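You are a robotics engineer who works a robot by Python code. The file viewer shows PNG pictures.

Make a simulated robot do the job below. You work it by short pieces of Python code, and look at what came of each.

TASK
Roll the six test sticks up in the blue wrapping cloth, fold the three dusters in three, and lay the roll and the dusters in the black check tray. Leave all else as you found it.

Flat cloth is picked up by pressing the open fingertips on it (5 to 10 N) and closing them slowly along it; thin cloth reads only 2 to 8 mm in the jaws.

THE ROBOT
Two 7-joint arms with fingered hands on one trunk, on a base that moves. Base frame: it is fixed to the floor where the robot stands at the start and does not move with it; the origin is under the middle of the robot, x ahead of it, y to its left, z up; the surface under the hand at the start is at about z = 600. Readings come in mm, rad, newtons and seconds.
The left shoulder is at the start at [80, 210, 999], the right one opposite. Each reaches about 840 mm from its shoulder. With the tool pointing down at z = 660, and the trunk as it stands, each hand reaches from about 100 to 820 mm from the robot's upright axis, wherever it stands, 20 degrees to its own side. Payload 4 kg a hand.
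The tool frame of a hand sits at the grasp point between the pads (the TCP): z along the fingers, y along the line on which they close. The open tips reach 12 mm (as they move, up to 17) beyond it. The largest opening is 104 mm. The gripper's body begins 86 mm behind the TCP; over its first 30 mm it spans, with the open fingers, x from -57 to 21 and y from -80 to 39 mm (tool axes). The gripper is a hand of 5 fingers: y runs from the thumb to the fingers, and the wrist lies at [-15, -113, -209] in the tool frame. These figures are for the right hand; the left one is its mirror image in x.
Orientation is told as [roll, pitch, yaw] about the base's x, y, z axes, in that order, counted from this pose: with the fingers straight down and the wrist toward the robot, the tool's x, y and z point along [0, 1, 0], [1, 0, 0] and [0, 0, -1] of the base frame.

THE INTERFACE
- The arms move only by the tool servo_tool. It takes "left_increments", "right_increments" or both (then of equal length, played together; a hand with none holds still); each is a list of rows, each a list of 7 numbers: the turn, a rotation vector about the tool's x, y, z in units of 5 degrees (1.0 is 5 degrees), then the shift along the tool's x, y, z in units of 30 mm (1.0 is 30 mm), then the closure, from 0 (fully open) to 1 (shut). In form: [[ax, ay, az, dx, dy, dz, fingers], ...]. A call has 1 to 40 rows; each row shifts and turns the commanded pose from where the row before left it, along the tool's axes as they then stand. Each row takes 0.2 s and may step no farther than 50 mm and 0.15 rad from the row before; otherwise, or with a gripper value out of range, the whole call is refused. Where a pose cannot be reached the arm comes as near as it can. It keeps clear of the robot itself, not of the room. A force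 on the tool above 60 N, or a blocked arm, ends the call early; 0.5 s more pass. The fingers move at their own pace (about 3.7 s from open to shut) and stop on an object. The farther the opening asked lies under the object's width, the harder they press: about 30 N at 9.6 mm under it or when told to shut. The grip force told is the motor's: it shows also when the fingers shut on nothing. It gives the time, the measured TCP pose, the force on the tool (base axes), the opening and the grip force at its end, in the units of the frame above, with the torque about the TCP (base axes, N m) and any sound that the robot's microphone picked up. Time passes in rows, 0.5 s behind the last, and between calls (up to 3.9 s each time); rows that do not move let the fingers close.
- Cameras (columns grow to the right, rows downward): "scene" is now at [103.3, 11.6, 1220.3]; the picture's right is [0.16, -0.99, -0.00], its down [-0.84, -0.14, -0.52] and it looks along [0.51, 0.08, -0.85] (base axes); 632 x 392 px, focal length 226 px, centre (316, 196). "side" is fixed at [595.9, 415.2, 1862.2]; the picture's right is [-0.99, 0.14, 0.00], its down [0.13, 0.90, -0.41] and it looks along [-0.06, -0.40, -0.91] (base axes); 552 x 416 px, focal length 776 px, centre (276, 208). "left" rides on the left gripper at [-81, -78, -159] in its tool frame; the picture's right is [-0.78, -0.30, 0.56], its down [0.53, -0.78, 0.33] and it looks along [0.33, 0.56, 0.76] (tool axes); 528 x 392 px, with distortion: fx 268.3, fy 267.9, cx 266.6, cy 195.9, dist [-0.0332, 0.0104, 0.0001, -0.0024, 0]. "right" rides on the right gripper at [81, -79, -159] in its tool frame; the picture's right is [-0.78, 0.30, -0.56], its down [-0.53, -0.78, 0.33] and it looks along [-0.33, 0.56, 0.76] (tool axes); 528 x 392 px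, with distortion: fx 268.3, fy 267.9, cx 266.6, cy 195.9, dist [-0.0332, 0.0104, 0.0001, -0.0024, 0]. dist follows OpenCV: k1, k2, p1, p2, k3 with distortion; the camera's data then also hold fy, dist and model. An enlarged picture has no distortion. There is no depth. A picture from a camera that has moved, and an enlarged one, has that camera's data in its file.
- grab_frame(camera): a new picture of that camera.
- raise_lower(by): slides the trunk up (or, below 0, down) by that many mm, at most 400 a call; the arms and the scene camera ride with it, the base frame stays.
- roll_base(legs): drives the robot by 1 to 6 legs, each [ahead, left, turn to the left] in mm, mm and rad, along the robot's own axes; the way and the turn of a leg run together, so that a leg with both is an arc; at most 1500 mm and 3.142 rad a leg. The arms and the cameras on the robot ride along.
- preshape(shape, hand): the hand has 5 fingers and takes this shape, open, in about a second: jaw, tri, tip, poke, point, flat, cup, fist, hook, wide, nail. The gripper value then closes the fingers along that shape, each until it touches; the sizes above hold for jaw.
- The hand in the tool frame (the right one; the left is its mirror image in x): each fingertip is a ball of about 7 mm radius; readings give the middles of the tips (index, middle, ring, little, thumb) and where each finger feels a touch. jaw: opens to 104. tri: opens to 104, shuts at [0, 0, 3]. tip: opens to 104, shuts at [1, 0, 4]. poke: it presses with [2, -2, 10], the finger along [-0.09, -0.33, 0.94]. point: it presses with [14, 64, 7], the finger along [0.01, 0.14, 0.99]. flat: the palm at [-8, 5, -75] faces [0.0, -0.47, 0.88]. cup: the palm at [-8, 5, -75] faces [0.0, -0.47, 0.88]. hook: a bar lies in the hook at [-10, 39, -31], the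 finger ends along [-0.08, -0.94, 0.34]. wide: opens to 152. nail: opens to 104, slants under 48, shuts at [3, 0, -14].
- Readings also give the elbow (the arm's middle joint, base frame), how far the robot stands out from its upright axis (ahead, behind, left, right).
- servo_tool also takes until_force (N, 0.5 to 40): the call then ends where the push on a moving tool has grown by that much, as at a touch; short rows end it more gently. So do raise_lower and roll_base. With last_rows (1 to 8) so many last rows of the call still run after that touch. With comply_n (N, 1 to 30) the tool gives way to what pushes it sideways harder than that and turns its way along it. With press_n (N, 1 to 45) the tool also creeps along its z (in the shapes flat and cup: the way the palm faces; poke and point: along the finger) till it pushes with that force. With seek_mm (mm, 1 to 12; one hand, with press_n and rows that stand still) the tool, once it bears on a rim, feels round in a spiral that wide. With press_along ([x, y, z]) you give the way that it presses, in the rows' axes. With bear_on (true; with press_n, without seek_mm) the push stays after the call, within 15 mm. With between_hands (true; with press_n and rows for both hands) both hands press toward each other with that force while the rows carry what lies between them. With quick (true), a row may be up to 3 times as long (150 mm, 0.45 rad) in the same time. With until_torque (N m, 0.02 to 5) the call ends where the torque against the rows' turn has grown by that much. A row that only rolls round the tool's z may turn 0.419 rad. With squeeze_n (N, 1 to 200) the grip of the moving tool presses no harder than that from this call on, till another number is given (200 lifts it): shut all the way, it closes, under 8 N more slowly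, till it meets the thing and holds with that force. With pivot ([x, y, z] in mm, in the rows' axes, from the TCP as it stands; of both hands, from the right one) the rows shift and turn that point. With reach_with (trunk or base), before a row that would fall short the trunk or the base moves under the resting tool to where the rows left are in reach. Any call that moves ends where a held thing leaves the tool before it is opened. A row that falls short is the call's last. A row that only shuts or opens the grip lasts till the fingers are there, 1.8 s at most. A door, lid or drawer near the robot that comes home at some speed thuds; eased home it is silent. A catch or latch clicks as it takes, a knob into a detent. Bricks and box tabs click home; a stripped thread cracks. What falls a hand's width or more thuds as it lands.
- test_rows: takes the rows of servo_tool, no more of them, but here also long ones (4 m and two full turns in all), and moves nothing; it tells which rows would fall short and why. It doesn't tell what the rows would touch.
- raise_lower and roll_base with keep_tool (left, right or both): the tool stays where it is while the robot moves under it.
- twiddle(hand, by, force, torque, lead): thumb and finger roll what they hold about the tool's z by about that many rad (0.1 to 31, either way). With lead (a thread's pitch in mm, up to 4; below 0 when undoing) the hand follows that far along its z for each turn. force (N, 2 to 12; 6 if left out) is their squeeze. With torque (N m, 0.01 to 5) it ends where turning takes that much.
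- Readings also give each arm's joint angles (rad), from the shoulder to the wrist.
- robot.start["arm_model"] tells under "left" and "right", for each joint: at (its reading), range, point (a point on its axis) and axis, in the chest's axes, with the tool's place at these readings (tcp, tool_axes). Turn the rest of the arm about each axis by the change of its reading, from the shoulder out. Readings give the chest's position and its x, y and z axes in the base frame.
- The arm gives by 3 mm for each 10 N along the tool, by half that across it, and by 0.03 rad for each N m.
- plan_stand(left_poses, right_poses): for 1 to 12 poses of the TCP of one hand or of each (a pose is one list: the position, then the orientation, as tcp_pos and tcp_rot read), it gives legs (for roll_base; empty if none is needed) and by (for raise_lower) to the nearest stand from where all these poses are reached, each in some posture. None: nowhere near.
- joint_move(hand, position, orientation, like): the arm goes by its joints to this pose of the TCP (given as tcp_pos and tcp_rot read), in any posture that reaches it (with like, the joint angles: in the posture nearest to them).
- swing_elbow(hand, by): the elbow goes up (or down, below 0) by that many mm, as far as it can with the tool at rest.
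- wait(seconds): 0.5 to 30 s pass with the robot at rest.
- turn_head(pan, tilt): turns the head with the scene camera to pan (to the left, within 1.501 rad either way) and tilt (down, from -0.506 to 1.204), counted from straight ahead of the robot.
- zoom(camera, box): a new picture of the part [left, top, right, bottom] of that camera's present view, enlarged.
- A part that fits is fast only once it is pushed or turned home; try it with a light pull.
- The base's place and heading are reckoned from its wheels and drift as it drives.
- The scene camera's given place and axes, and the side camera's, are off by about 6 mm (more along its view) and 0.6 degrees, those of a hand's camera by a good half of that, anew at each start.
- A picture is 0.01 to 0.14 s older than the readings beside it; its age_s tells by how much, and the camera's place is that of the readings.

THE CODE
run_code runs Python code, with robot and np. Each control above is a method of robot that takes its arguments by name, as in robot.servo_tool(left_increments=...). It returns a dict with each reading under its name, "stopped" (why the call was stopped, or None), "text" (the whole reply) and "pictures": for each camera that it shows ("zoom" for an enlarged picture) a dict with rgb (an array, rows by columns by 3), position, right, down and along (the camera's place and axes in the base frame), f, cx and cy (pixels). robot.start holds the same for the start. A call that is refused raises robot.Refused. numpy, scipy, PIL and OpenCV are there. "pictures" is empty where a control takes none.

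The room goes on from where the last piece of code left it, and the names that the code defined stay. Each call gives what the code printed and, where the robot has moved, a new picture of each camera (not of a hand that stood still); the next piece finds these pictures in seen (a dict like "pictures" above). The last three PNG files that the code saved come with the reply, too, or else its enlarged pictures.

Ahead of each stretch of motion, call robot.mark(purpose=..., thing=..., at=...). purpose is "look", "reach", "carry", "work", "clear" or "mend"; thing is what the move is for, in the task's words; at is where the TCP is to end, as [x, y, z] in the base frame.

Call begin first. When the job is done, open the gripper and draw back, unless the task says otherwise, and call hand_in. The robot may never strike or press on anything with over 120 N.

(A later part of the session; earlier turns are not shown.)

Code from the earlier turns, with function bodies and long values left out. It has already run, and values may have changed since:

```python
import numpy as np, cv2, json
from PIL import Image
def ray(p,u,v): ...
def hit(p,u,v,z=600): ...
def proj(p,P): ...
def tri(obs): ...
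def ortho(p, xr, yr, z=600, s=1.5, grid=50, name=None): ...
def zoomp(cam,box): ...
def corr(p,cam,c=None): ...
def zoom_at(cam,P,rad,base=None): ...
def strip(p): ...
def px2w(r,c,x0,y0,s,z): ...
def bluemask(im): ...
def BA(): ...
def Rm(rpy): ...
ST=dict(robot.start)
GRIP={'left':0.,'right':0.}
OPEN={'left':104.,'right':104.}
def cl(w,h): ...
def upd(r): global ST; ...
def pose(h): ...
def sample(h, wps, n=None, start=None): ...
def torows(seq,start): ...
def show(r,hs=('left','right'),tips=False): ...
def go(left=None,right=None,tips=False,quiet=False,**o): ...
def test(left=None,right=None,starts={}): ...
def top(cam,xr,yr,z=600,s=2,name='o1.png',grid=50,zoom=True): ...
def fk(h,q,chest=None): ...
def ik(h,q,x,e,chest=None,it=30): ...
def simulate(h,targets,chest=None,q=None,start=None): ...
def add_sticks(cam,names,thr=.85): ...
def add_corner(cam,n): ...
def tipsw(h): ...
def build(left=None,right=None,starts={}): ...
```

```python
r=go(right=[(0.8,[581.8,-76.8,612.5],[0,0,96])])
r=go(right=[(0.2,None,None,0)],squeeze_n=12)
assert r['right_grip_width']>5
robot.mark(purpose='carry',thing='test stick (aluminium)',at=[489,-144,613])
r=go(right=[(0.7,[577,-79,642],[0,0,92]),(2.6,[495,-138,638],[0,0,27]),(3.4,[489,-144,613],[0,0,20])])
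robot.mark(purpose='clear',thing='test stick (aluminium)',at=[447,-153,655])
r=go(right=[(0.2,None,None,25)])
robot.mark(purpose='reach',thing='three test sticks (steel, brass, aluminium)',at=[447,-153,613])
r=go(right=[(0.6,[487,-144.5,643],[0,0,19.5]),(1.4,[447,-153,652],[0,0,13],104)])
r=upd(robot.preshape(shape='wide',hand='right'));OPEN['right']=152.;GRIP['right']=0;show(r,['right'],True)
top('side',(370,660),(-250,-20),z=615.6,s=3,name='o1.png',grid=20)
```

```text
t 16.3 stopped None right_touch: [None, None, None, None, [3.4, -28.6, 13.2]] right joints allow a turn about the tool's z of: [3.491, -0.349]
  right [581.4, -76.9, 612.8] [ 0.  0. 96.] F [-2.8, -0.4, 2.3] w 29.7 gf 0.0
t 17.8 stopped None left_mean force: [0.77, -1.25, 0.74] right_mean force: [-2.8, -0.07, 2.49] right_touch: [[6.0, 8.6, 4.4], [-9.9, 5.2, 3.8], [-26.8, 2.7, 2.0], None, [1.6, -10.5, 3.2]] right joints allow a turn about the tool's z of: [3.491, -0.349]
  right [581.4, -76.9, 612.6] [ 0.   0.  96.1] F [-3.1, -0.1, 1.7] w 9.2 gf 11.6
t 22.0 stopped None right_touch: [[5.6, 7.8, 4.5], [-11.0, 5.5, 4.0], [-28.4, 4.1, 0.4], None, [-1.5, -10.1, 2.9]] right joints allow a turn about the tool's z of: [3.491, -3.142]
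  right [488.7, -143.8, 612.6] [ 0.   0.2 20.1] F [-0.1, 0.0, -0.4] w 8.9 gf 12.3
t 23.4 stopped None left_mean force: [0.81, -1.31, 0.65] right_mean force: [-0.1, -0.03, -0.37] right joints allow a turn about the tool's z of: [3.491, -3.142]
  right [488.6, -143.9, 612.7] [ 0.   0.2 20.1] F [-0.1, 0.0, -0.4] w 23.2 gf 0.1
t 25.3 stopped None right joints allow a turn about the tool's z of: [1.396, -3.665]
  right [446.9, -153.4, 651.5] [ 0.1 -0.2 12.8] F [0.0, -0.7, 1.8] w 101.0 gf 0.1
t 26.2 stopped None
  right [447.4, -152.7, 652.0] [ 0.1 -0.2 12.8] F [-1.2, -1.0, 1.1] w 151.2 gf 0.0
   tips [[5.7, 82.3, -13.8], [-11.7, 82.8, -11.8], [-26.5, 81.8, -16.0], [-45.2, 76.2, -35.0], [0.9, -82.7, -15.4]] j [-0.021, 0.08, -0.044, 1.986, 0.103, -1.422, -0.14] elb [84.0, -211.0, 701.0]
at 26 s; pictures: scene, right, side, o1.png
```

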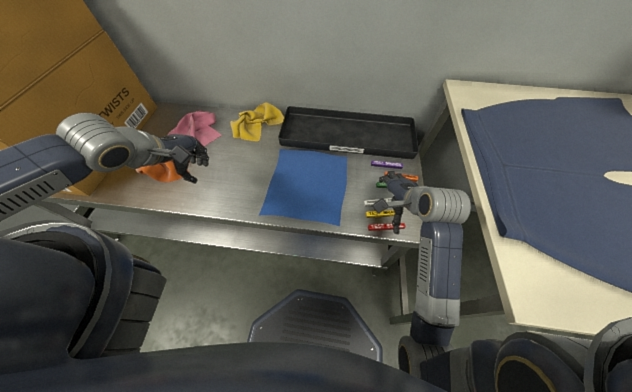

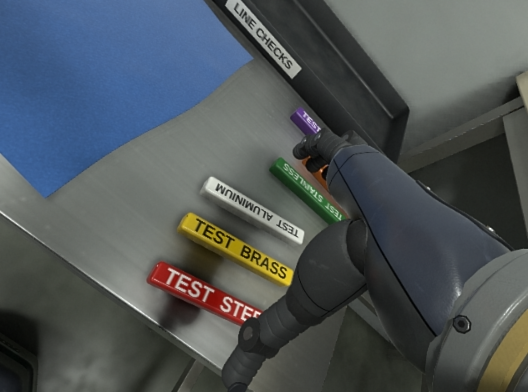

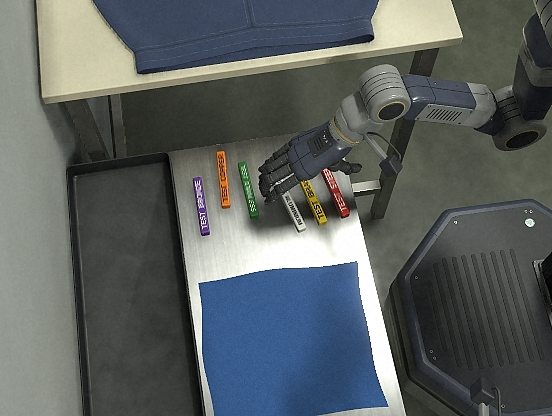

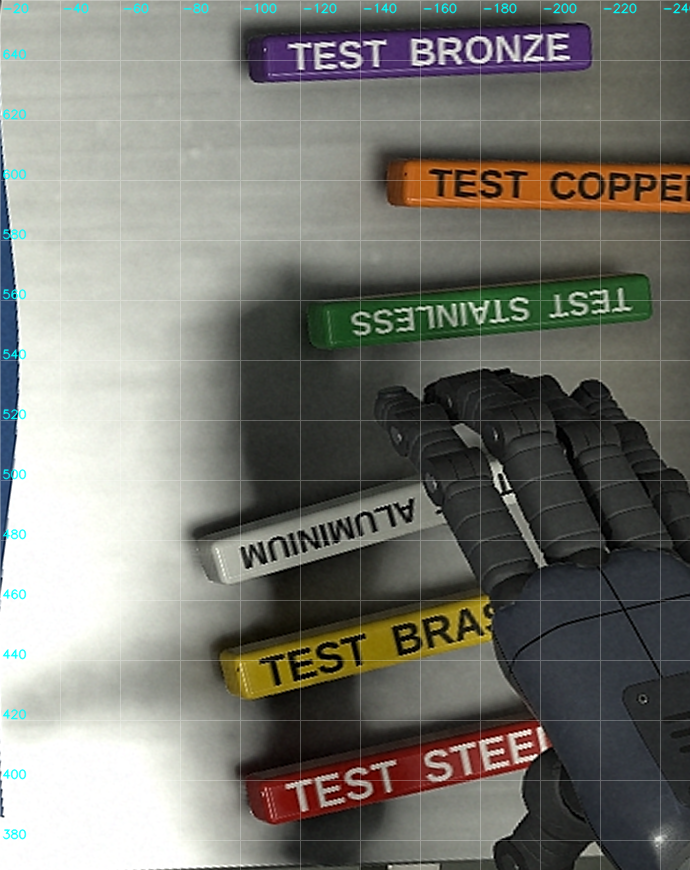

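```python
r=go(right=[(1.4,[446,-149,613.6],[0,0,14],120)],tips=True)
r=go(right=[(1.6,None,None,0)],squeeze_n=15,tips=True)
top('side',(370,560),(-250,-20),z=615.6,s=3,name='o1.png',grid=20)
```

```text
t 27.9 stopped None right joints allow a turn about the tool's z of: [1.571, -3.665]
  right [445.6, -149.2, 613.4] [ 0.1  0.  13.8] F [-1.7, -1.0, 1.5] w 120.2 gf 0.0
   tips [[5.3, 65.8, -2.0], [-10.9, 66.4, -1.7], [-27.4, 67.7, -3.5], [-43.3, 65.4, -24.7], [0.0, -68.0, -2.9]] j [-0.024, 0.012, -0.047, 1.908, 0.11, -1.281, -0.166] elb [64.0, -211.0, 701.0]
t 34.7 stopped None left_mean force: [0.8, -1.32, 0.52] right_mean force: [-1.68, -0.98, 1.36] right_touch: [[6.4, 20.3, 3.3], [-10.4, 19.4, 4.3], [-27.0, 17.7, 0.0], None, [0.3, -27.6, 3.4]] right joints allow a turn about the tool's z of: [1.571, -3.665]
  right [445.7, -149.3, 613.5] [ 0.1  0.  13.8] F [-1.6, -1.1, 1.0] w 38.3 gf 15.4
   tips [[5.5, 24.6, 3.9], [-10.3, 23.8, 3.7], [-27.8, 21.9, 0.4], [-43.3, 20.0, -12.3], [-0.5, -33.4, 2.8]] j [-0.023, 0.01, -0.045, 1.909, 0.11, -1.281, -0.166] elb [63.0, -211.0, 701.0]
at 35 s; pictures: scene, right, side, o1.png
```

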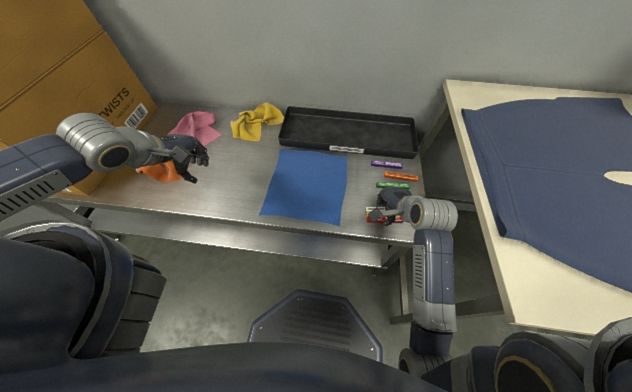

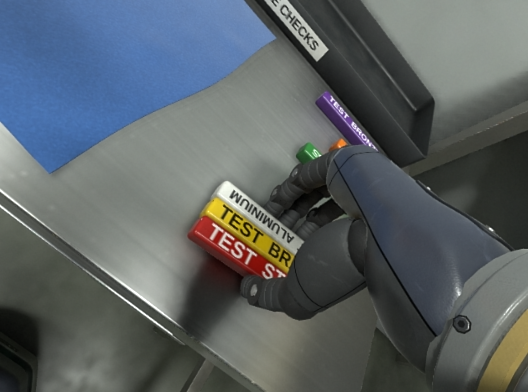

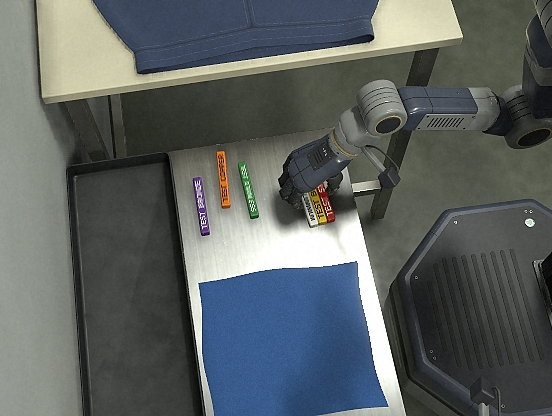

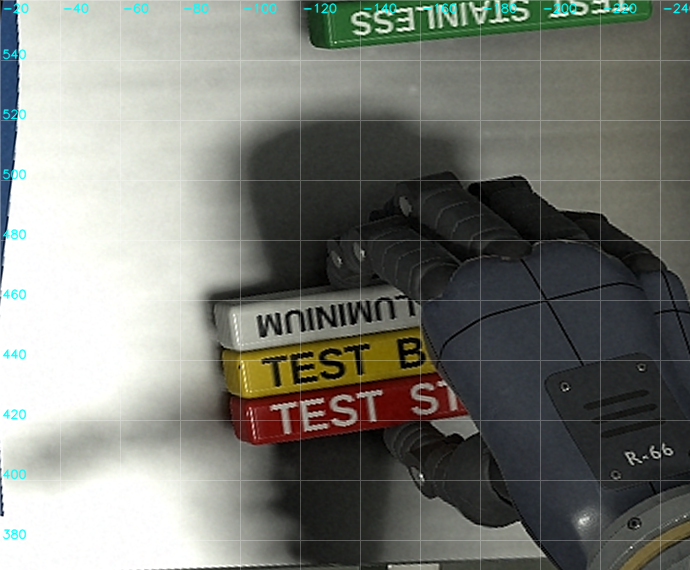

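```python
robot.mark(purpose='carry',thing='three test sticks onto the blue wrapping cloth',at=[490,105,617])
r=go(right=[(0.7,[447,-142,645],[0,0,13.5]),(2.3,[488,92,645],[0,0,7.5]),(3.2,[490,105,617],[0,0,7.3])],tips=True)
top('side',(370,680),(-50,250),z=618,s=3,name='o1.png',grid=20)
```

```text
t 38.8 stopped None right_touch: [[5.7, 21.6, 3.4], [-9.7, 19.1, 4.6], [-26.4, 17.3, 0.2], None, [0.1, -28.6, 2.4]] right joints allow a turn about the tool's z of: [1.571, -2.269]
  right [488.9, 105.4, 615.7] [-0.4  0.2  7.4] F [-2.4, -1.8, -1.8] w 38.6 gf 14.8
   tips [[4.9, 25.7, 3.7], [-9.5, 23.8, 3.6], [-27.8, 21.9, 0.4], [-43.3, 20.0, -12.3], [0.8, -33.6, 3.1]] j [-0.548, 0.524, -0.328, 1.326, -0.269, -1.344, 0.74] elb [197.0, -146.0, 732.0]
at 39 s; pictures: scene, right, side, o1.png
```

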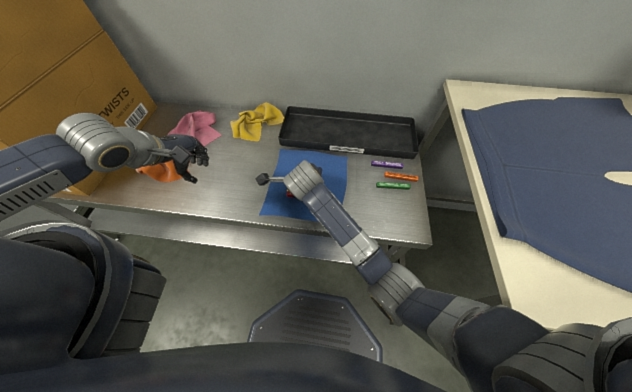

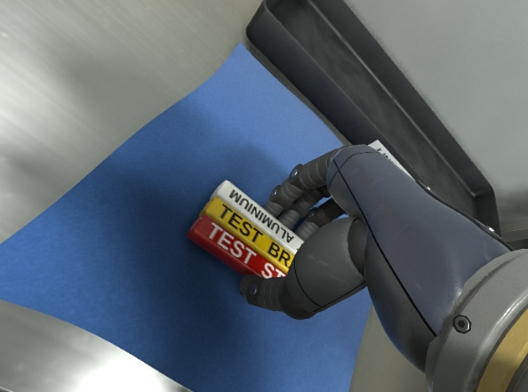

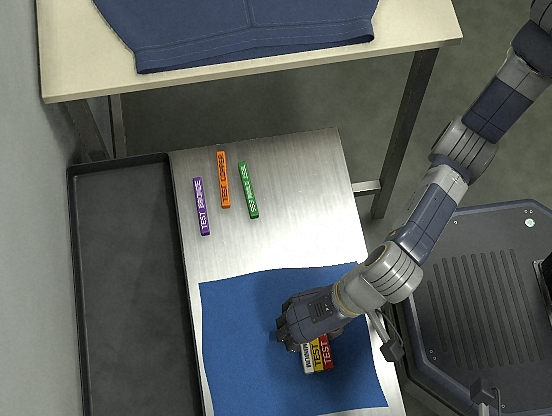

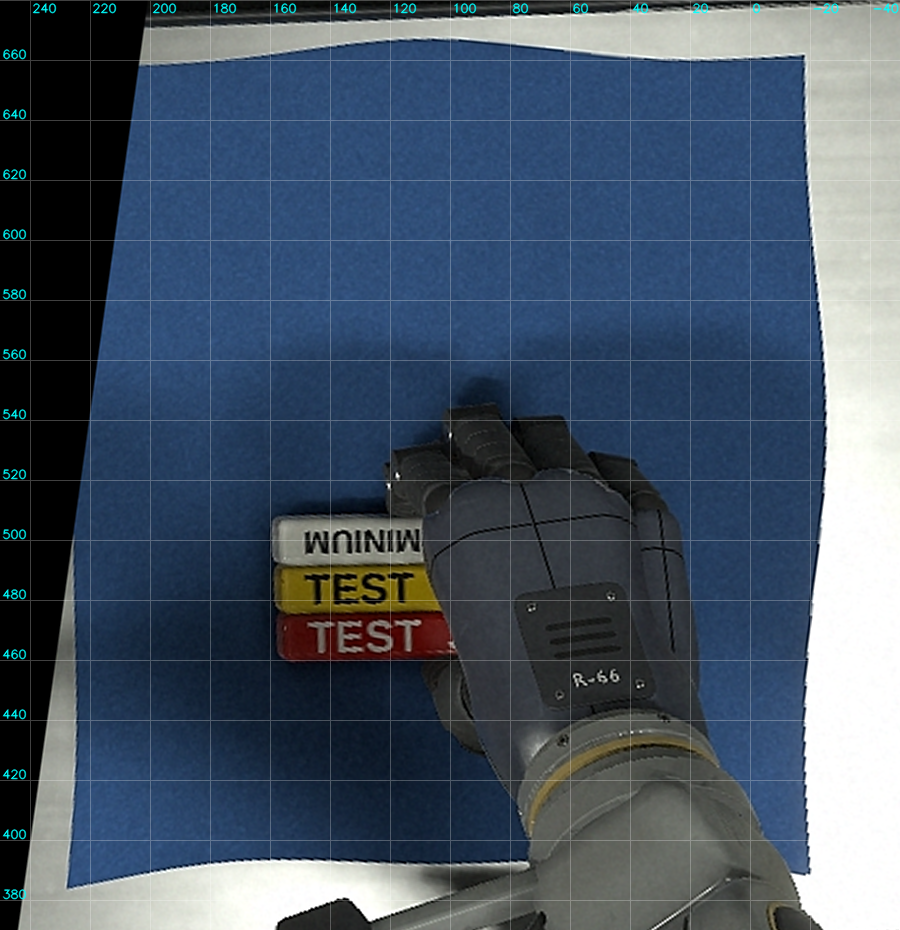

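```python
r=go(right=[(0.4,[493.5,105.4,615.7],[0,0,7.3])])
robot.mark(purpose='clear',thing='three test sticks',at=[496,95,660])
r=go(right=[(0.2,None,None,62)])
robot.mark(purpose='reach',thing='three test sticks (stainless, copper, bronze)',at=[599,-177,614])
r=go(right=[(0.7,[495,100,655],[0,0,7],62),(2.4,[588,-160,668],[0,0,3],116),(3.2,[598,-177,645],[0,0,2.5])],tips=True)
top('side',(370,700),(-290,250),z=617,s=2,name='o1.png',grid=20)
```

```text
t 41.8 stopped None right_touch: [[5.7, 21.2, 4.7], [-10.1, 19.4, 3.6], [-27.4, 16.9, -1.0], None, [0.3, -28.1, 2.4]] right joints allow a turn about the tool's z of: [1.571, -2.269]
  right [493.3, 105.1, 615.6] [ 0.1 -0.2  7.4] F [-5.2, -1.1, -3.4] w 37.8 gf 14.8
t 43.2 stopped None left_mean force: [0.81, -1.36, 0.44] right_mean force: [-5.17, -1.03, -2.84] right joints allow a turn about the tool's z of: [1.571, -2.269]
  right [493.4, 105.3, 616.1] [ 0.1 -0.3  7.4] F [-5.2, -1.1, -2.4] w 63.5 gf 0.1
t 46.7 stopped None right joints allow a turn about the tool's z of: [2.094, -1.92]
  right [598.1, -177.2, 644.4] [0.4 0.2 2.8] F [-1.6, -0.8, 0.8] w 115.3 gf 0.1
   tips [[6.3, 65.1, 0.7], [-10.6, 65.3, -0.2], [-28.4, 65.4, -2.3], [-42.8, 61.4, -21.6], [0.9, -65.6, -2.1]] j [0.021, 0.517, -0.065, 1.412, 0.04, -1.285, 0.002] elb [211.0, -214.0, 731.0]
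at 47 s; pictures: scene, right, side, o1.png
```

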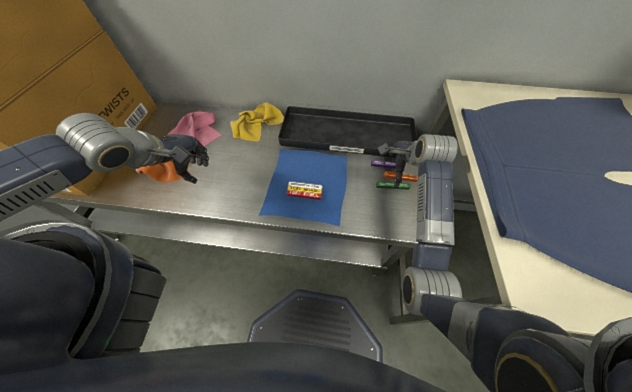

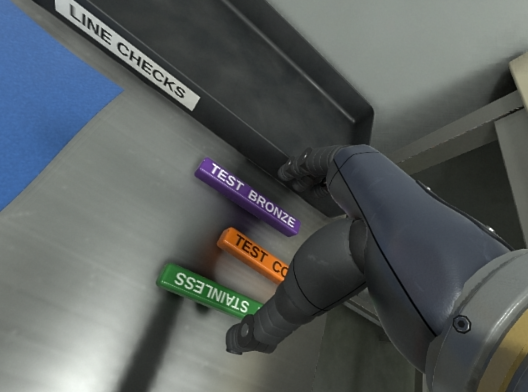

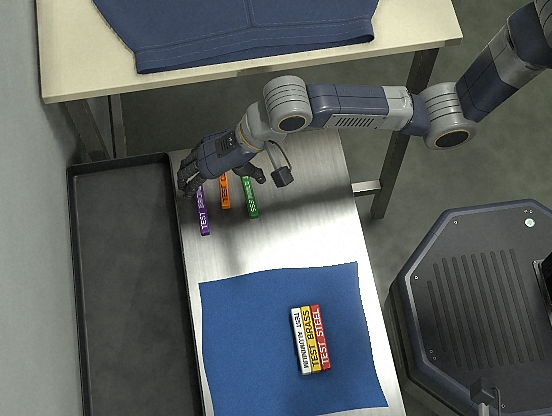

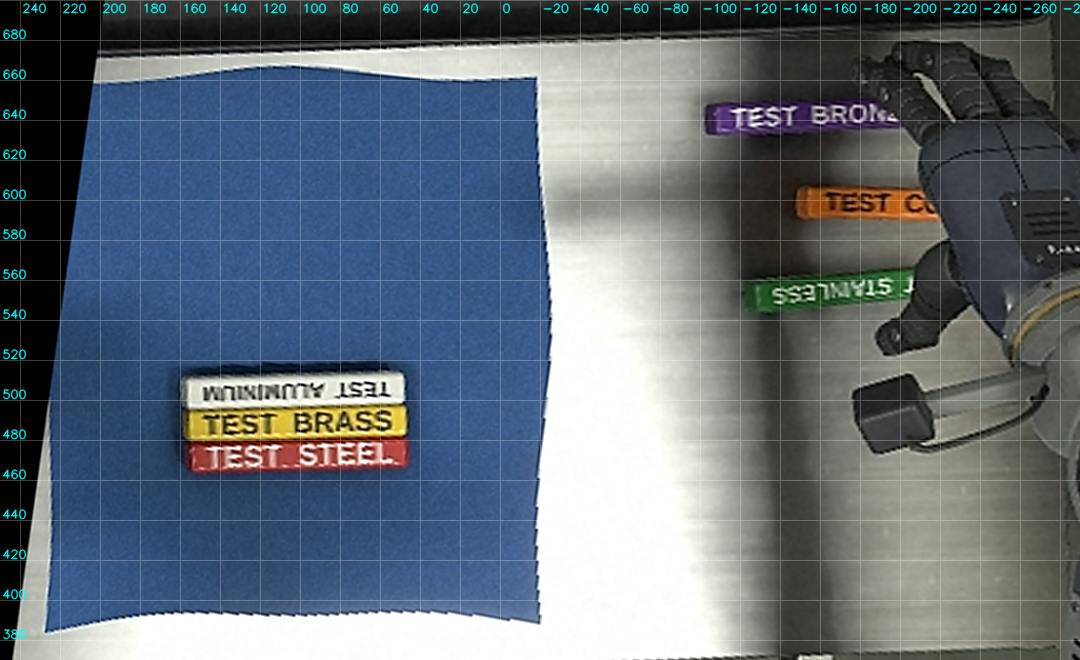

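```python
r=go(right=[(1.0,[599.5,-177,613.6],[0,0,2.5])])
assert not r['stopped'] and r['right_tcp_pos'][2]<616
r=go(right=[(0.6,None,None,0)],squeeze_n=15,tips=True)
top('side',(520,700),(-290,-80),z=615.6,s=4,name='o1.png',grid=20)
```

```text
t 48.2 stopped None right joints allow a turn about the tool's z of: [1.92, -1.745]
  right [599.5, -177.2, 613.2] [-0.3  0.2  2.3] F [-0.7, 0.5, 0.1] w 115.3 gf 0.1
t 54.1 stopped None left_mean force: [0.88, -1.37, 0.43] right_mean force: [-0.58, 0.47, 0.15] right_touch: [[7.1, 22.6, 3.8], [-9.8, 22.2, 4.1], [-27.2, 20.4, -0.4], None, [-0.1, -25.0, 3.3]] right joints allow a turn about the tool's z of: [1.92, -1.745]
  right [599.5, -177.0, 613.5] [-0.3  0.2  2.3] F [-0.4, 0.5, 0.3] w 41.6 gf 15.2
   tips [[6.0, 27.6, 4.1], [-11.6, 26.8, 4.2], [-27.4, 25.2, -0.9], [-42.6, 31.9, -12.3], [-0.3, -29.7, 3.1]] j [0.014, 0.483, -0.07, 1.353, 0.019, -1.19, 0.016] elb [202.0, -213.0, 727.0]
at 54 s; pictures: scene, right, side, o1.png
```

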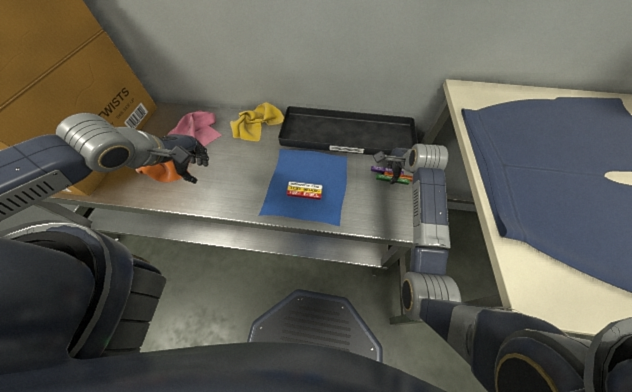

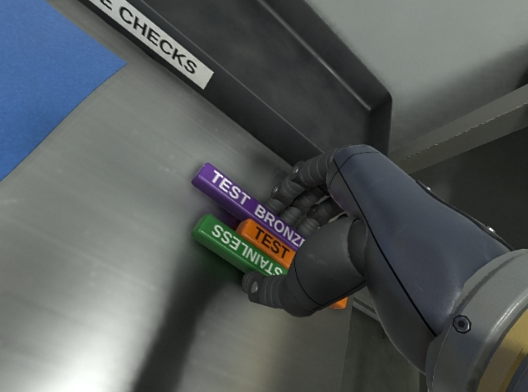

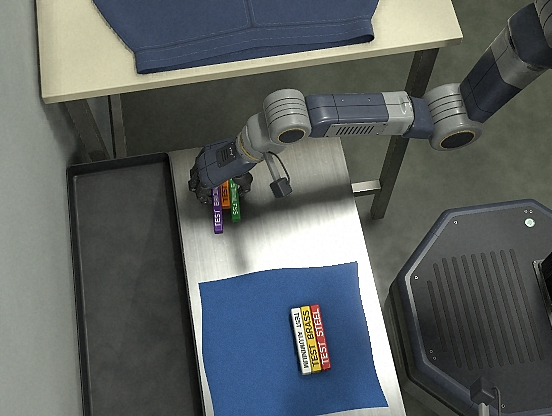

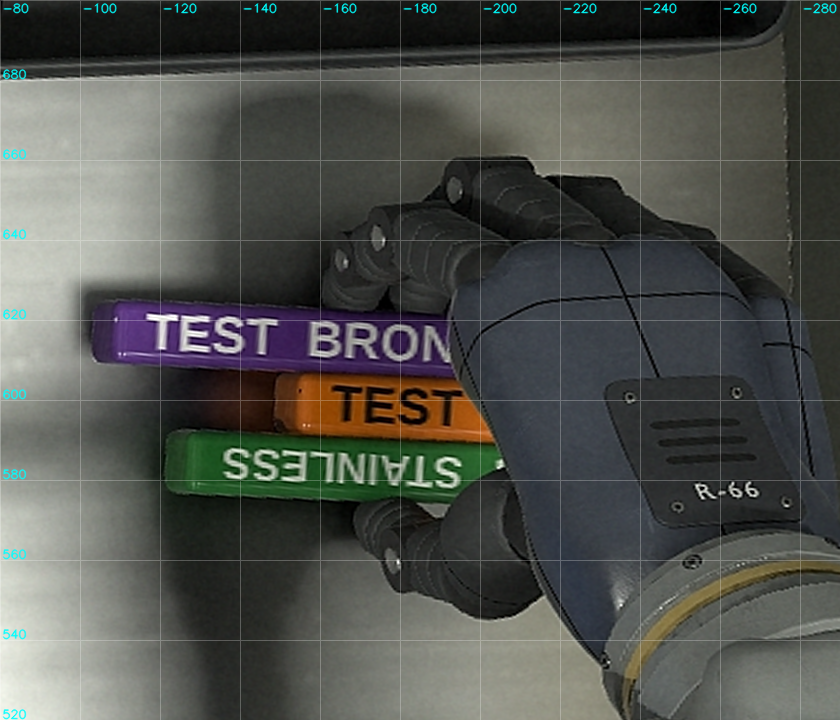

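```python
robot.mark(purpose='carry',thing='three test sticks onto the first three',at=[490,108,631])
r=go(right=[(0.8,[593,-168,655],[0,0,2.6]),(2.6,[494,95,660],[0,0,5.6]),(3.2,[490,108.5,642],[0,0,5.8])])
r=go(right=[(0.8,[490,108.5,631.3],[0,0,5.8])])
top('side',(430,560),(0,200),z=633,s=5,name='o1.png',grid=20)
```

```text
t 58.2 stopped None right_touch: [[5.4, 24.3, 3.9], [-10.9, 21.8, 4.0], [-27.0, 19.3, -0.4], None, [0.2, -24.8, 3.4]] right joints allow a turn about the tool's z of: [1.571, -2.443]
  right [490.3, 108.7, 641.1] [-0.3 -0.3  5.7] F [-1.3, -2.0, 0.4] w 40.5 gf 15.1
t 59.5 stopped None right_touch: [[6.0, 23.0, 4.2], [-11.5, 22.3, 4.5], [-26.8, 20.4, 0.3], None, [-1.3, -24.6, 3.3]] right joints allow a turn about the tool's z of: [1.571, -2.443]
  right [490.1, 108.5, 631.4] [ 0.2 -0.2  5.7] F [-1.3, -0.7, 0.9] w 40.5 gf 15.0
at 60 s; pictures: scene, right, side, o1.png
```

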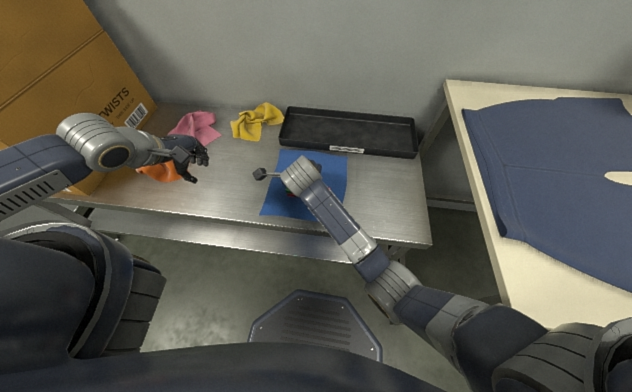

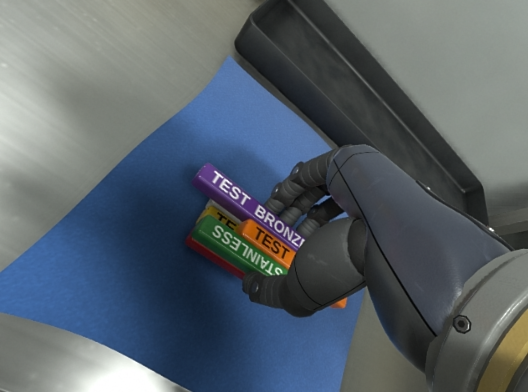

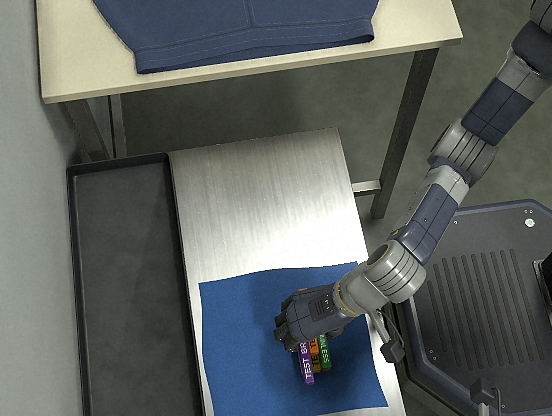

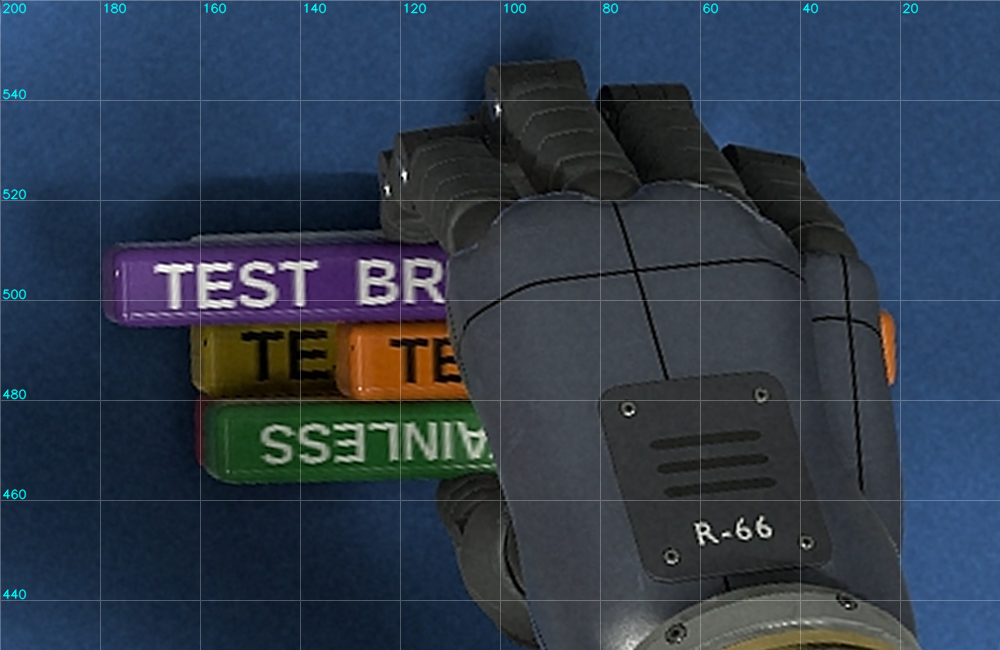

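```python
robot.mark(purpose='clear',thing='test sticks',at=[470,85,690])
r=go(right=[(0.2,None,None,62)])
r=go(right=[(0.5,[489,107,655],[0,0,6]),(1.0,[474,90,690],[0,0,14],104)])
robot.mark(purpose='reach',thing='near corners of the blue wrapping cloth',at=[396,4,612])
r=upd(robot.preshape(shape='tip',hand='right'));OPEN['right']=104.;GRIP['right']=0
r=upd(robot.preshape(shape='tip',hand='left'));GRIP['left']=0;show(r,tips=True)
Image.fromarray(zoomp('right',[180,100,420,392])['rgb']).save('o1.png')
Image.fromarray(zoomp('scene',[130,120,235,195])['rgb']).save('o2.png')
for h,s_ in (('right',1),('left',-1)):
    y=100-s_*96
    simulate(h,[([395,y,612],[0,-25,90*s_]),([450,y,680],[0,0,90*s_]),([505,y,650],[0,30,90*s_]),([650,y,612],[0,0,90*s_]),([520,y,730],[0,-25,90*s_]),([440,y,625],[0,-50,90*s_])])
```

```text
t 61.1 stopped None left_mean force: [1.0, -1.33, 0.41] right_mean force: [-1.28, -0.77, 1.47] right joints allow a turn about the tool's z of: [1.571, -2.443]
  right [490.2, 108.6, 631.9] [ 0.2 -0.2  5.7] F [-1.2, -0.8, 1.9] w 61.3 gf 0.1
t 62.5 stopped None right joints allow a turn about the tool's z of: [2.269, -2.793]
  right [473.8, 89.4, 690.2] [ 0.2  0.1 14.2] F [-0.6, -0.8, -1.7] w 98.3 gf 0.2
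t 64.4 stopped None
  left [408.3, 359.9, 760.3] [0.  0.1 0. ] F [1.3, -1.7, 0.2] w 96.9 gf 0.1
   tips [[-1.0, 59.2, 2.2], [8.7, -4.6, -43.9], [24.2, -7.7, -50.3], [36.2, -8.7, -56.9], [-0.2, -59.2, 1.7]] j [1.676, 1.642, -1.745, 2.075, 1.222, -0.805, 0.553] elb [29.0, 505.0, 1026.0]
  right [474.1, 89.5, 690.0] [ 0.2  0.2 14.1] F [-0.7, -1.1, -1.8] w 98.8 gf 0.0
   tips [[0.4, 58.3, 2.3], [-8.5, -4.0, -46.4], [-25.0, -6.6, -55.1], [-36.3, -7.8, -60.7], [-0.3, -59.3, 1.9]] j [-0.515, 0.546, -0.293, 1.566, -0.173, -1.534, 0.522] elb [204.0, -146.0, 735.0]
[395, 4, 612] [0, -25, 90] err 0.000 elbow [ 115. -213.  704.] wrist [ 410. -187.  754.] q [ 0.04  0.18 -0.12  1.49  1.1  -1.54 -1.44]
[450, 4, 680] [0, 0, 90] err 0.000 elbow [ 223. -204.  738.] wrist [ 465. -110.  889.] q [-0.07  0.56 -0.26  1.49  0.76 -1.74 -1.02]
[505, 4, 650] [0, 30, 90] err 0.000 elbow [ 294. -166.  796.] wrist [520.  10. 888.] q [-0.24  0.87 -0.46  1.01  0.46 -1.75 -0.91]
[650, 4, 612] [0, 0, 90] err 0.058 elbow [ 355. -167.  890.] wrist [ 644. -112.  826.] q [-0.17  1.25 -0.22  0.04  0.9  -1.21 -1.61]
[520, 4, 730] [0, -25, 90] err 0.000 elbow [ 257. -212.  760.] wrist [ 535. -187.  872.] q [ 0.01  0.7  -0.09  1.19  1.15 -1.65 -1.25]
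[440, 4, 625] [0, -50, 90] err 0.000 elbow [ 158. -210.  712.] wrist [ 455. -229.  673.] q [ 0.03  0.33  0.04  1.04  1.5  -1.62 -1.77]
[395, 196, 612] [0, -25, -90] err 0.000 elbow [130. 458. 836.] wrist [410. 387. 754.] q [ 1.29  0.98 -1.79  1.32  2.16 -1.26 -1.77]
[450, 196, 680] [0, 0, -90] err 0.000 elbow [217. 472. 940.] wrist [465. 309. 889.] q [ 1.02  1.35 -1.74  1.49  1.98 -1.12 -1.26]
[505, 196, 650] [0, 30, -90] err 0.000 elbow [321. 390. 992.] wrist [520. 190. 888.] q [ 0.57  1.52 -1.92  1.29  1.72 -1.14 -0.89]
[650, 196, 612] [0, 0, -90] err 0.063 elbow [353. 296. 910.] wrist [642. 305. 827.] q [ 0.23  1.27 -1.48  0.13  2.1  -1.36 -1.83]
[520, 196, 730] [0, -25, -90] err 0.000 elbow [238. 436. 879.] wrist [535. 387. 872.] q [ 0.88  1.17 -1.37  1.01  2.21 -1.46 -1.57]
[440, 196, 625] [0, -50, -90] err 0.000 elbow [179. 398. 788.] wrist [455. 429. 673.] q [ 0.99  0.79 -1.37  0.74  2.33 -1.7  -2.02]
at 65 s; pictures: scene, right, left, side, o1.png, o2.png
```

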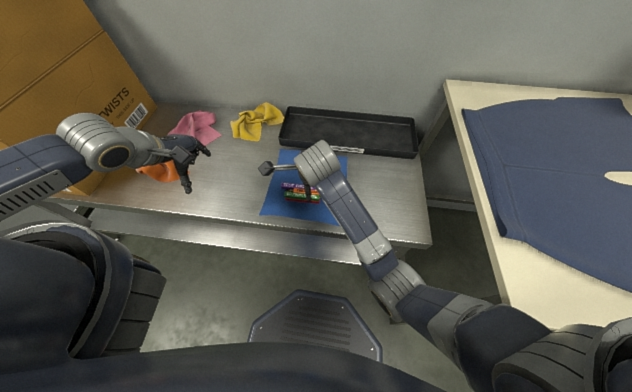

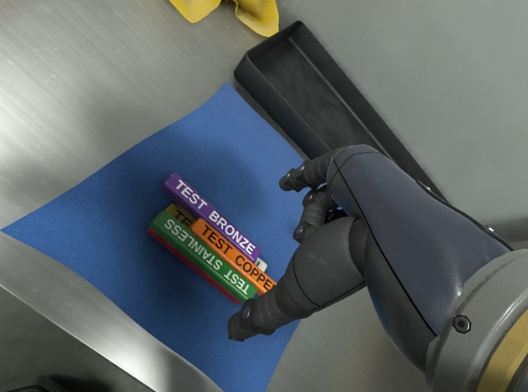

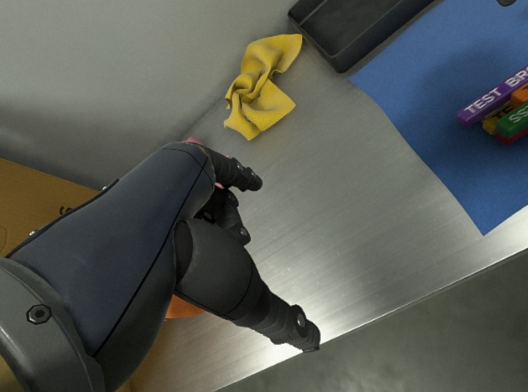

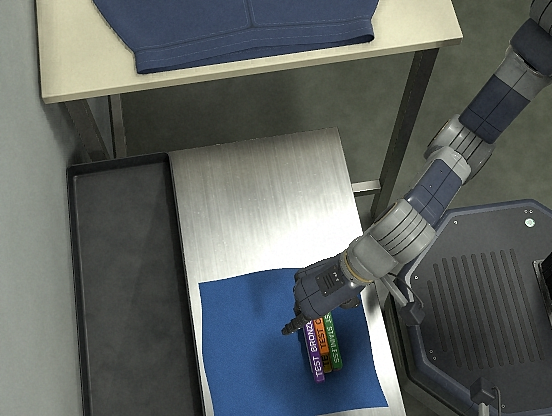

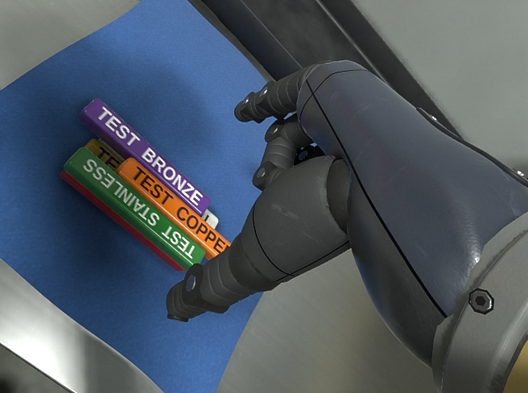

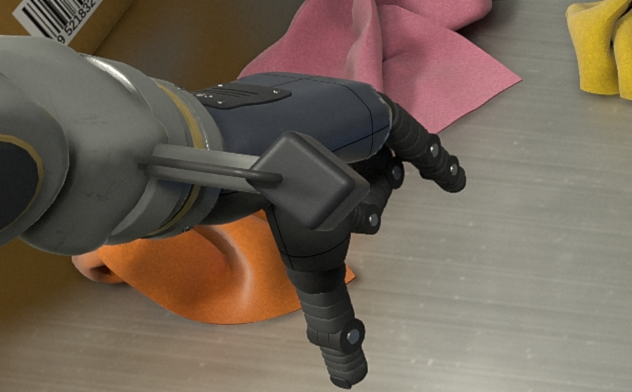

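```python
for h,s_ in (('right',1),('left',-1)):
    y=100-s_*96
    simulate(h,[([395,y,612],[-25*s_,0,90*s_]),([450,y,680],[0,0,90*s_]),([505,y,650],[25*s_,0,90*s_]),([650,y,612],[-15*s_,0,90*s_]),([520,y,730],[-35*s_,0,90*s_]),([440,y,625],[-55*s_,0,90*s_])])
top('side',(360,680),(-50,250),z=601,s=3,name='o1.png',grid=20)
```

```text
[395, 4, 612] [-25, 0, 90] err 0.000 elbow [  60. -217.  702.] wrist [ 320. -110.  808.] q [-0.09 -0.   -0.31  1.87  0.47 -1.26 -1.33]
[450, 4, 680] [0, 0, 90] err 0.000 elbow [ 222. -200.  737.] wrist [ 465. -110.  889.] q [-0.09  0.56 -0.23  1.49  0.75 -1.75 -1.02]
[505, 4, 650] [25, 0, 90] err 0.000 elbow [ 315. -180.  818.] wrist [ 607. -110.  833.] q [-0.14  0.98 -0.17  0.59  0.88 -1.75 -1.13]
[650, 4, 612] [-15, 0, 90] err 0.000 elbow [ 318. -181.  822.] wrist [ 610. -110.  818.] q [-0.13  0.99 -0.2   0.51  0.8  -1.16 -1.59]
[520, 4, 730] [-35, 0, 90] err 0.000 elbow [ 197. -209.  725.] wrist [ 412. -110.  910.] q [-0.05  0.46 -0.31  1.73  0.54 -1.39 -1.28]
[440, 4, 625] [-55, 0, 90] err 0.000 elbow [   1. -220.  712.] wrist [ 277. -110.  757.] q [-0.05 -0.2  -0.34  1.85  0.47 -0.66 -1.78]
[395, 196, 612] [25, 0, -90] err 0.000 elbow [144. 502. 957.] wrist [320. 309. 808.] q [ 1.3   1.38 -2.23  1.87  1.78 -0.35 -1.49]
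[450, 196, 680] [0, 0, -90] err 0.000 elbow [233. 470. 993.] wrist [465. 309. 889.] q [ 0.97  1.52 -1.92  1.49  2.22 -0.97 -1.36]
[505, 196, 650] [-25, 0, -90] err 0.000 elbow [332. 363. 944.] wrist [607. 309. 833.] q [ 0.48  1.36 -1.91  0.59  2.42 -1.56 -1.44]
[650, 196, 612] [15, 0, -90] err 0.000 elbow [332. 354. 922.] wrist [610. 309. 818.] q [ 0.45  1.29 -1.79  0.51  2.35 -1.04 -1.9 ]
[520, 196, 730] [35, 0, -90] err 0.000 elbow [ 196.  488. 1018.] wrist [412. 309. 910.] q [ 1.11  1.6  -1.94  1.73  2.11 -0.43 -1.59]
[440, 196, 625] [55, 0, -90] err 0.000 elbow [ 40. 469. 851.] wrist [277. 309. 757.] q [ 1.66  1.01 -2.24  1.85  1.77 -0.21 -2.24]
at 65 s; pictures: o1.png
```

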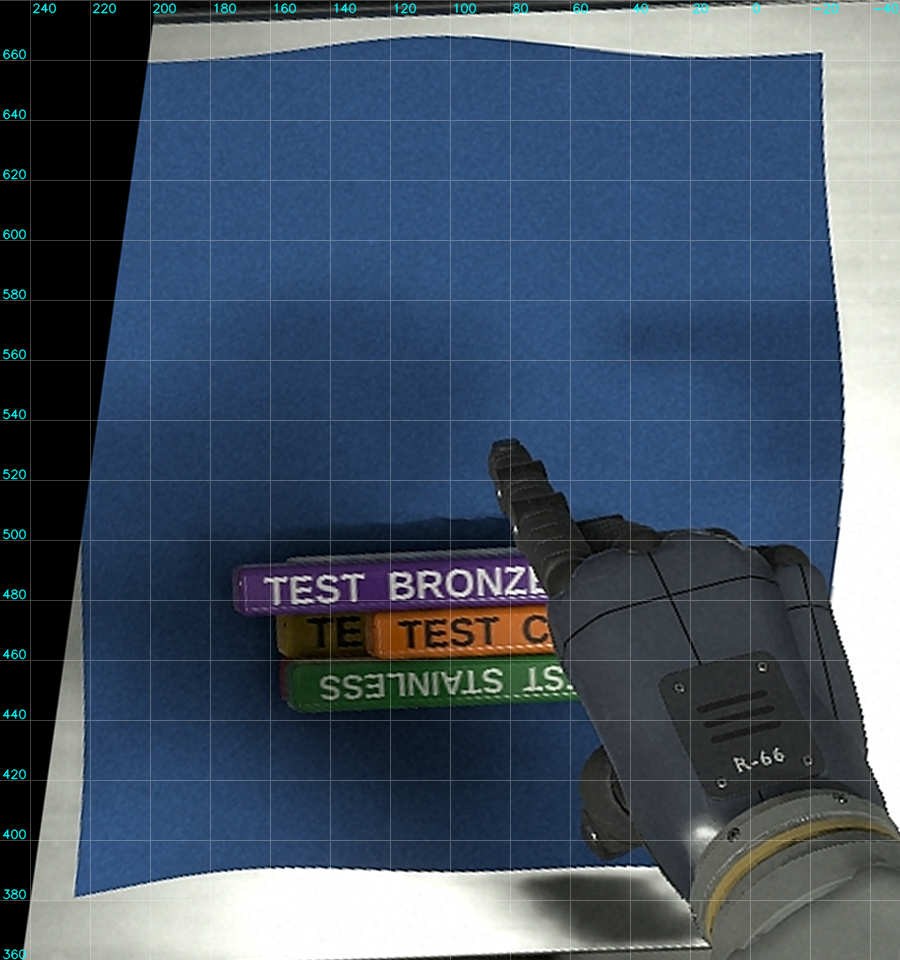

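```python
top('side',(400,560),(0,220),z=633,s=4.5,name='o1.png',grid=20)
Image.fromarray(zoomp('right',[130,160,290,310])['rgb']).resize((1056,784),Image.LANCZOS).save('o2.png')
Image.fromarray(zoomp('left',[430,40,528,160])['rgb']).resize((1056,784),Image.LANCZOS).save('o3.png')
```

```text
at 65 s; pictures: o1.png, o2.png, o3.png
```

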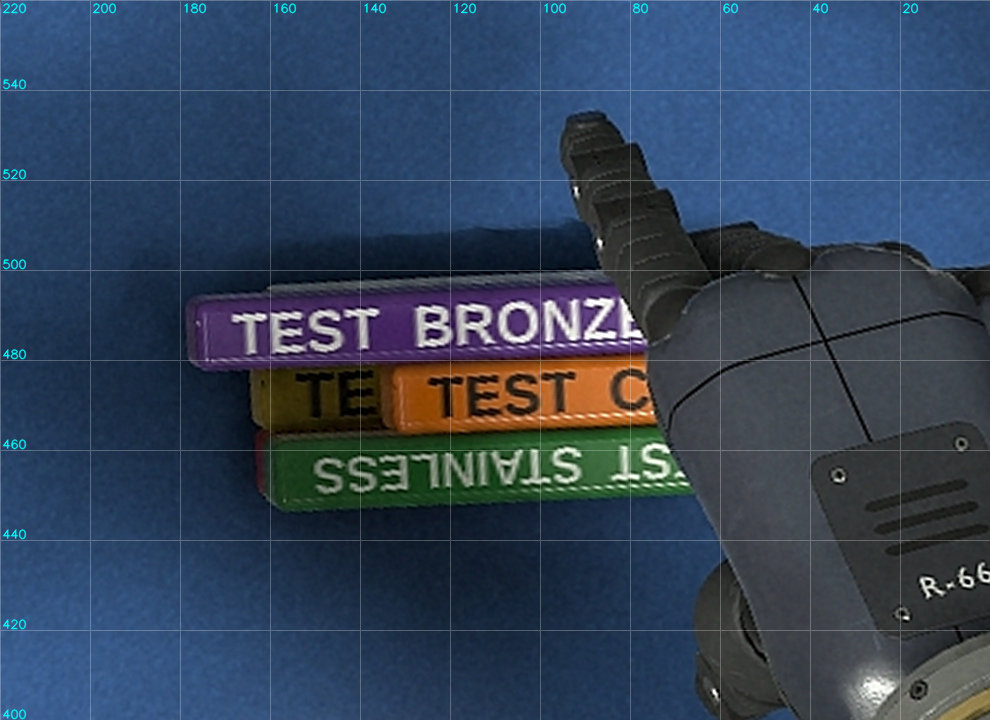

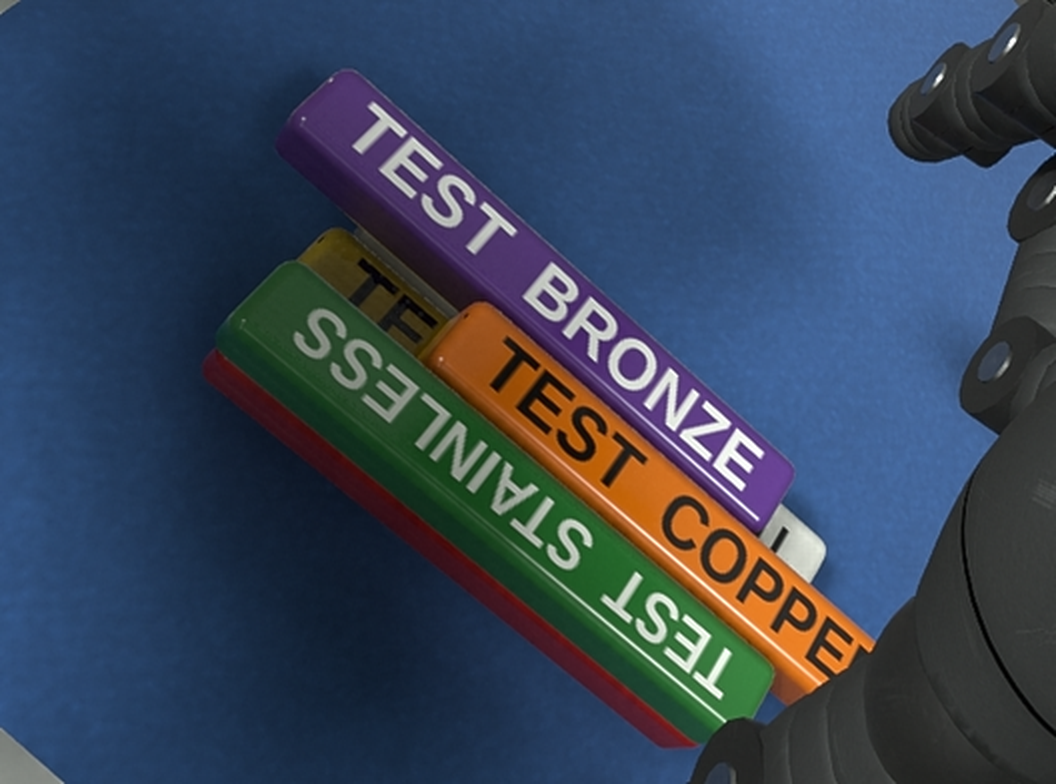

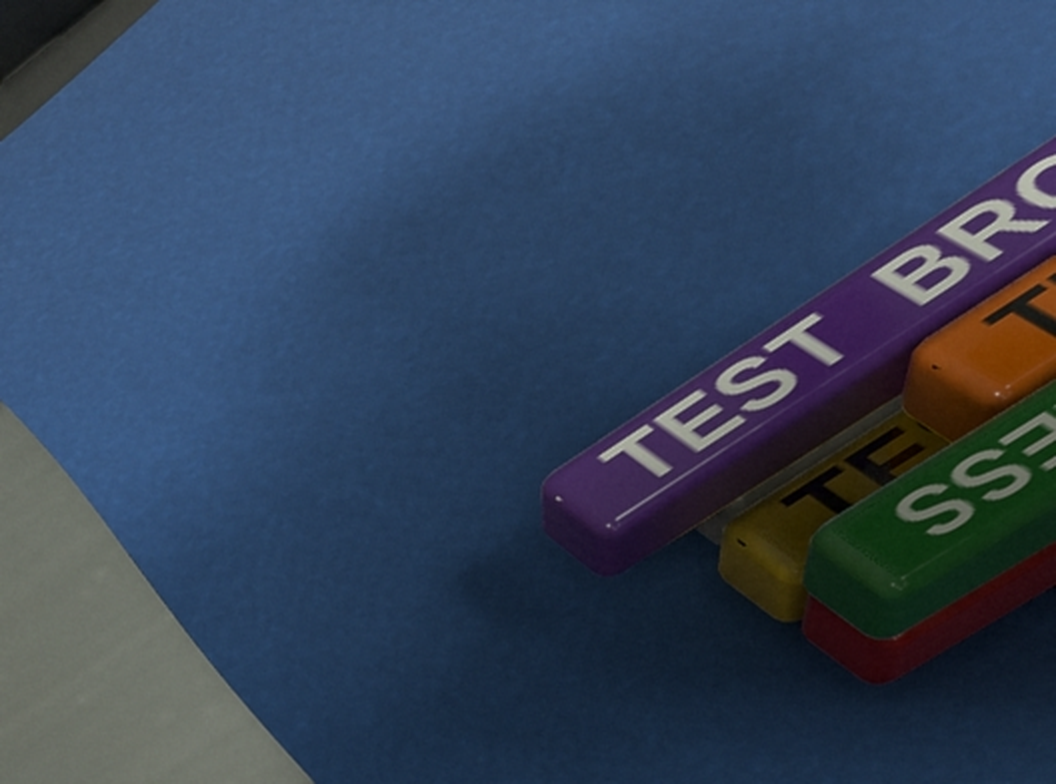

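```python
import os
fs=sorted(os.listdir('.'));print(len(fs),fs[-40:])
HIST=[]
def upd(r):
    global ST
    ST={**ST,**r}; HIST.append(r); del HIST[:-40]; return r
```

```text
12 ['.link', '.mark', '.new', '.shown', 'now.json', 'o1.png', 'o2.png', 'o3.png', 'pics', 'printed.txt', 'z1.png', 'z2.png']
at 65 s; pictures: none, as the robot has not moved
```

```python
fs=sorted(f for f in os.listdir('pics') if f.endswith('.png'));print(len(fs),fs[-36:])
```

```text
142 ['098_side.png', '099_zoom.png', '100_left.png', '100_right.png', '100_scene.png', '100_side.png', '104_side.png', '105_zoom.png', '106_left.png', '106_right.png', '106_scene.png', '106_side.png', '109_side.png', '110_zoom.png', '111_left.png', '111_right.png', '111_scene.png', '111_side.png', '114_side.png', '115_zoom.png', '116_left.png', '116_right.png', '116_scene.png', '116_side.png', '121_zoom.png', '122_zoom.png', '123_left.png', '123_right.png', '123_scene.png', '123_side.png', '124_side.png', '125_zoom.png', '126_side.png', '127_zoom.png', '128_zoom.png', '129_zoom.png']
at 65 s; pictures: none, as the robot has not moved
```

```python
robot.mark(purpose='reach',thing='near corners of the blue wrapping cloth',at=[397,7,612])
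r=go(right=[(1.8,[415,25,690],[-14,0,60],34),(3.2,[396,7,630],[-22,0,87])],
     left=[(1.8,[400,240,700],[14,0,-58],34),(3.2,[393.5,193,630],[22,0,-85])],tips=True)
print(tipsw('right').round(1)[[0,4]],tipsw('left').round(1)[[0,4]])
top('side',(360,680),(-50,250),z=601,s=3,name='o1.png',grid=20)
```

```text
t 68.4 stopped None left joints allow a turn about the tool's z of: [3.84, -0.698] right joints allow a turn about the tool's z of: [2.443, -3.665]
  left [393.7, 192.7, 630.4] [ 22.1  -0.2 -85. ] F [0.5, -0.3, 1.2] w 34.8 gf 0.1
   tips [[0.9, 22.8, 4.7], [8.9, -3.9, -46.9], [25.0, -6.0, -55.0], [36.1, -8.2, -62.0], [0.0, -24.0, 2.9]] j [1.325, 1.396, -2.166, 1.943, 1.58, -0.412, -1.171] elb [136.0, 502.0, 958.0]
  right [396.3, 7.0, 630.7] [-22.   -0.1  86.8] F [-1.6, 0.8, -0.8] w 34.6 gf 0.0
   tips [[0.6, 24.0, 4.3], [-8.5, -4.0, -46.4], [-25.0, -6.6, -55.1], [-37.4, -8.2, -61.0], [-0.3, -25.0, 2.9]] j [-0.106, 0.056, -0.316, 1.904, 0.436, -1.342, -1.182] elb [79.0, -216.0, 699.0]
[[398.7  30.9 626.5]
 [396.3 -18.  628.1]] [[398.3 170.2 626.5]
 [392.7 216.7 627.6]]
at 69 s; pictures: scene, right, left, side, o1.png
```

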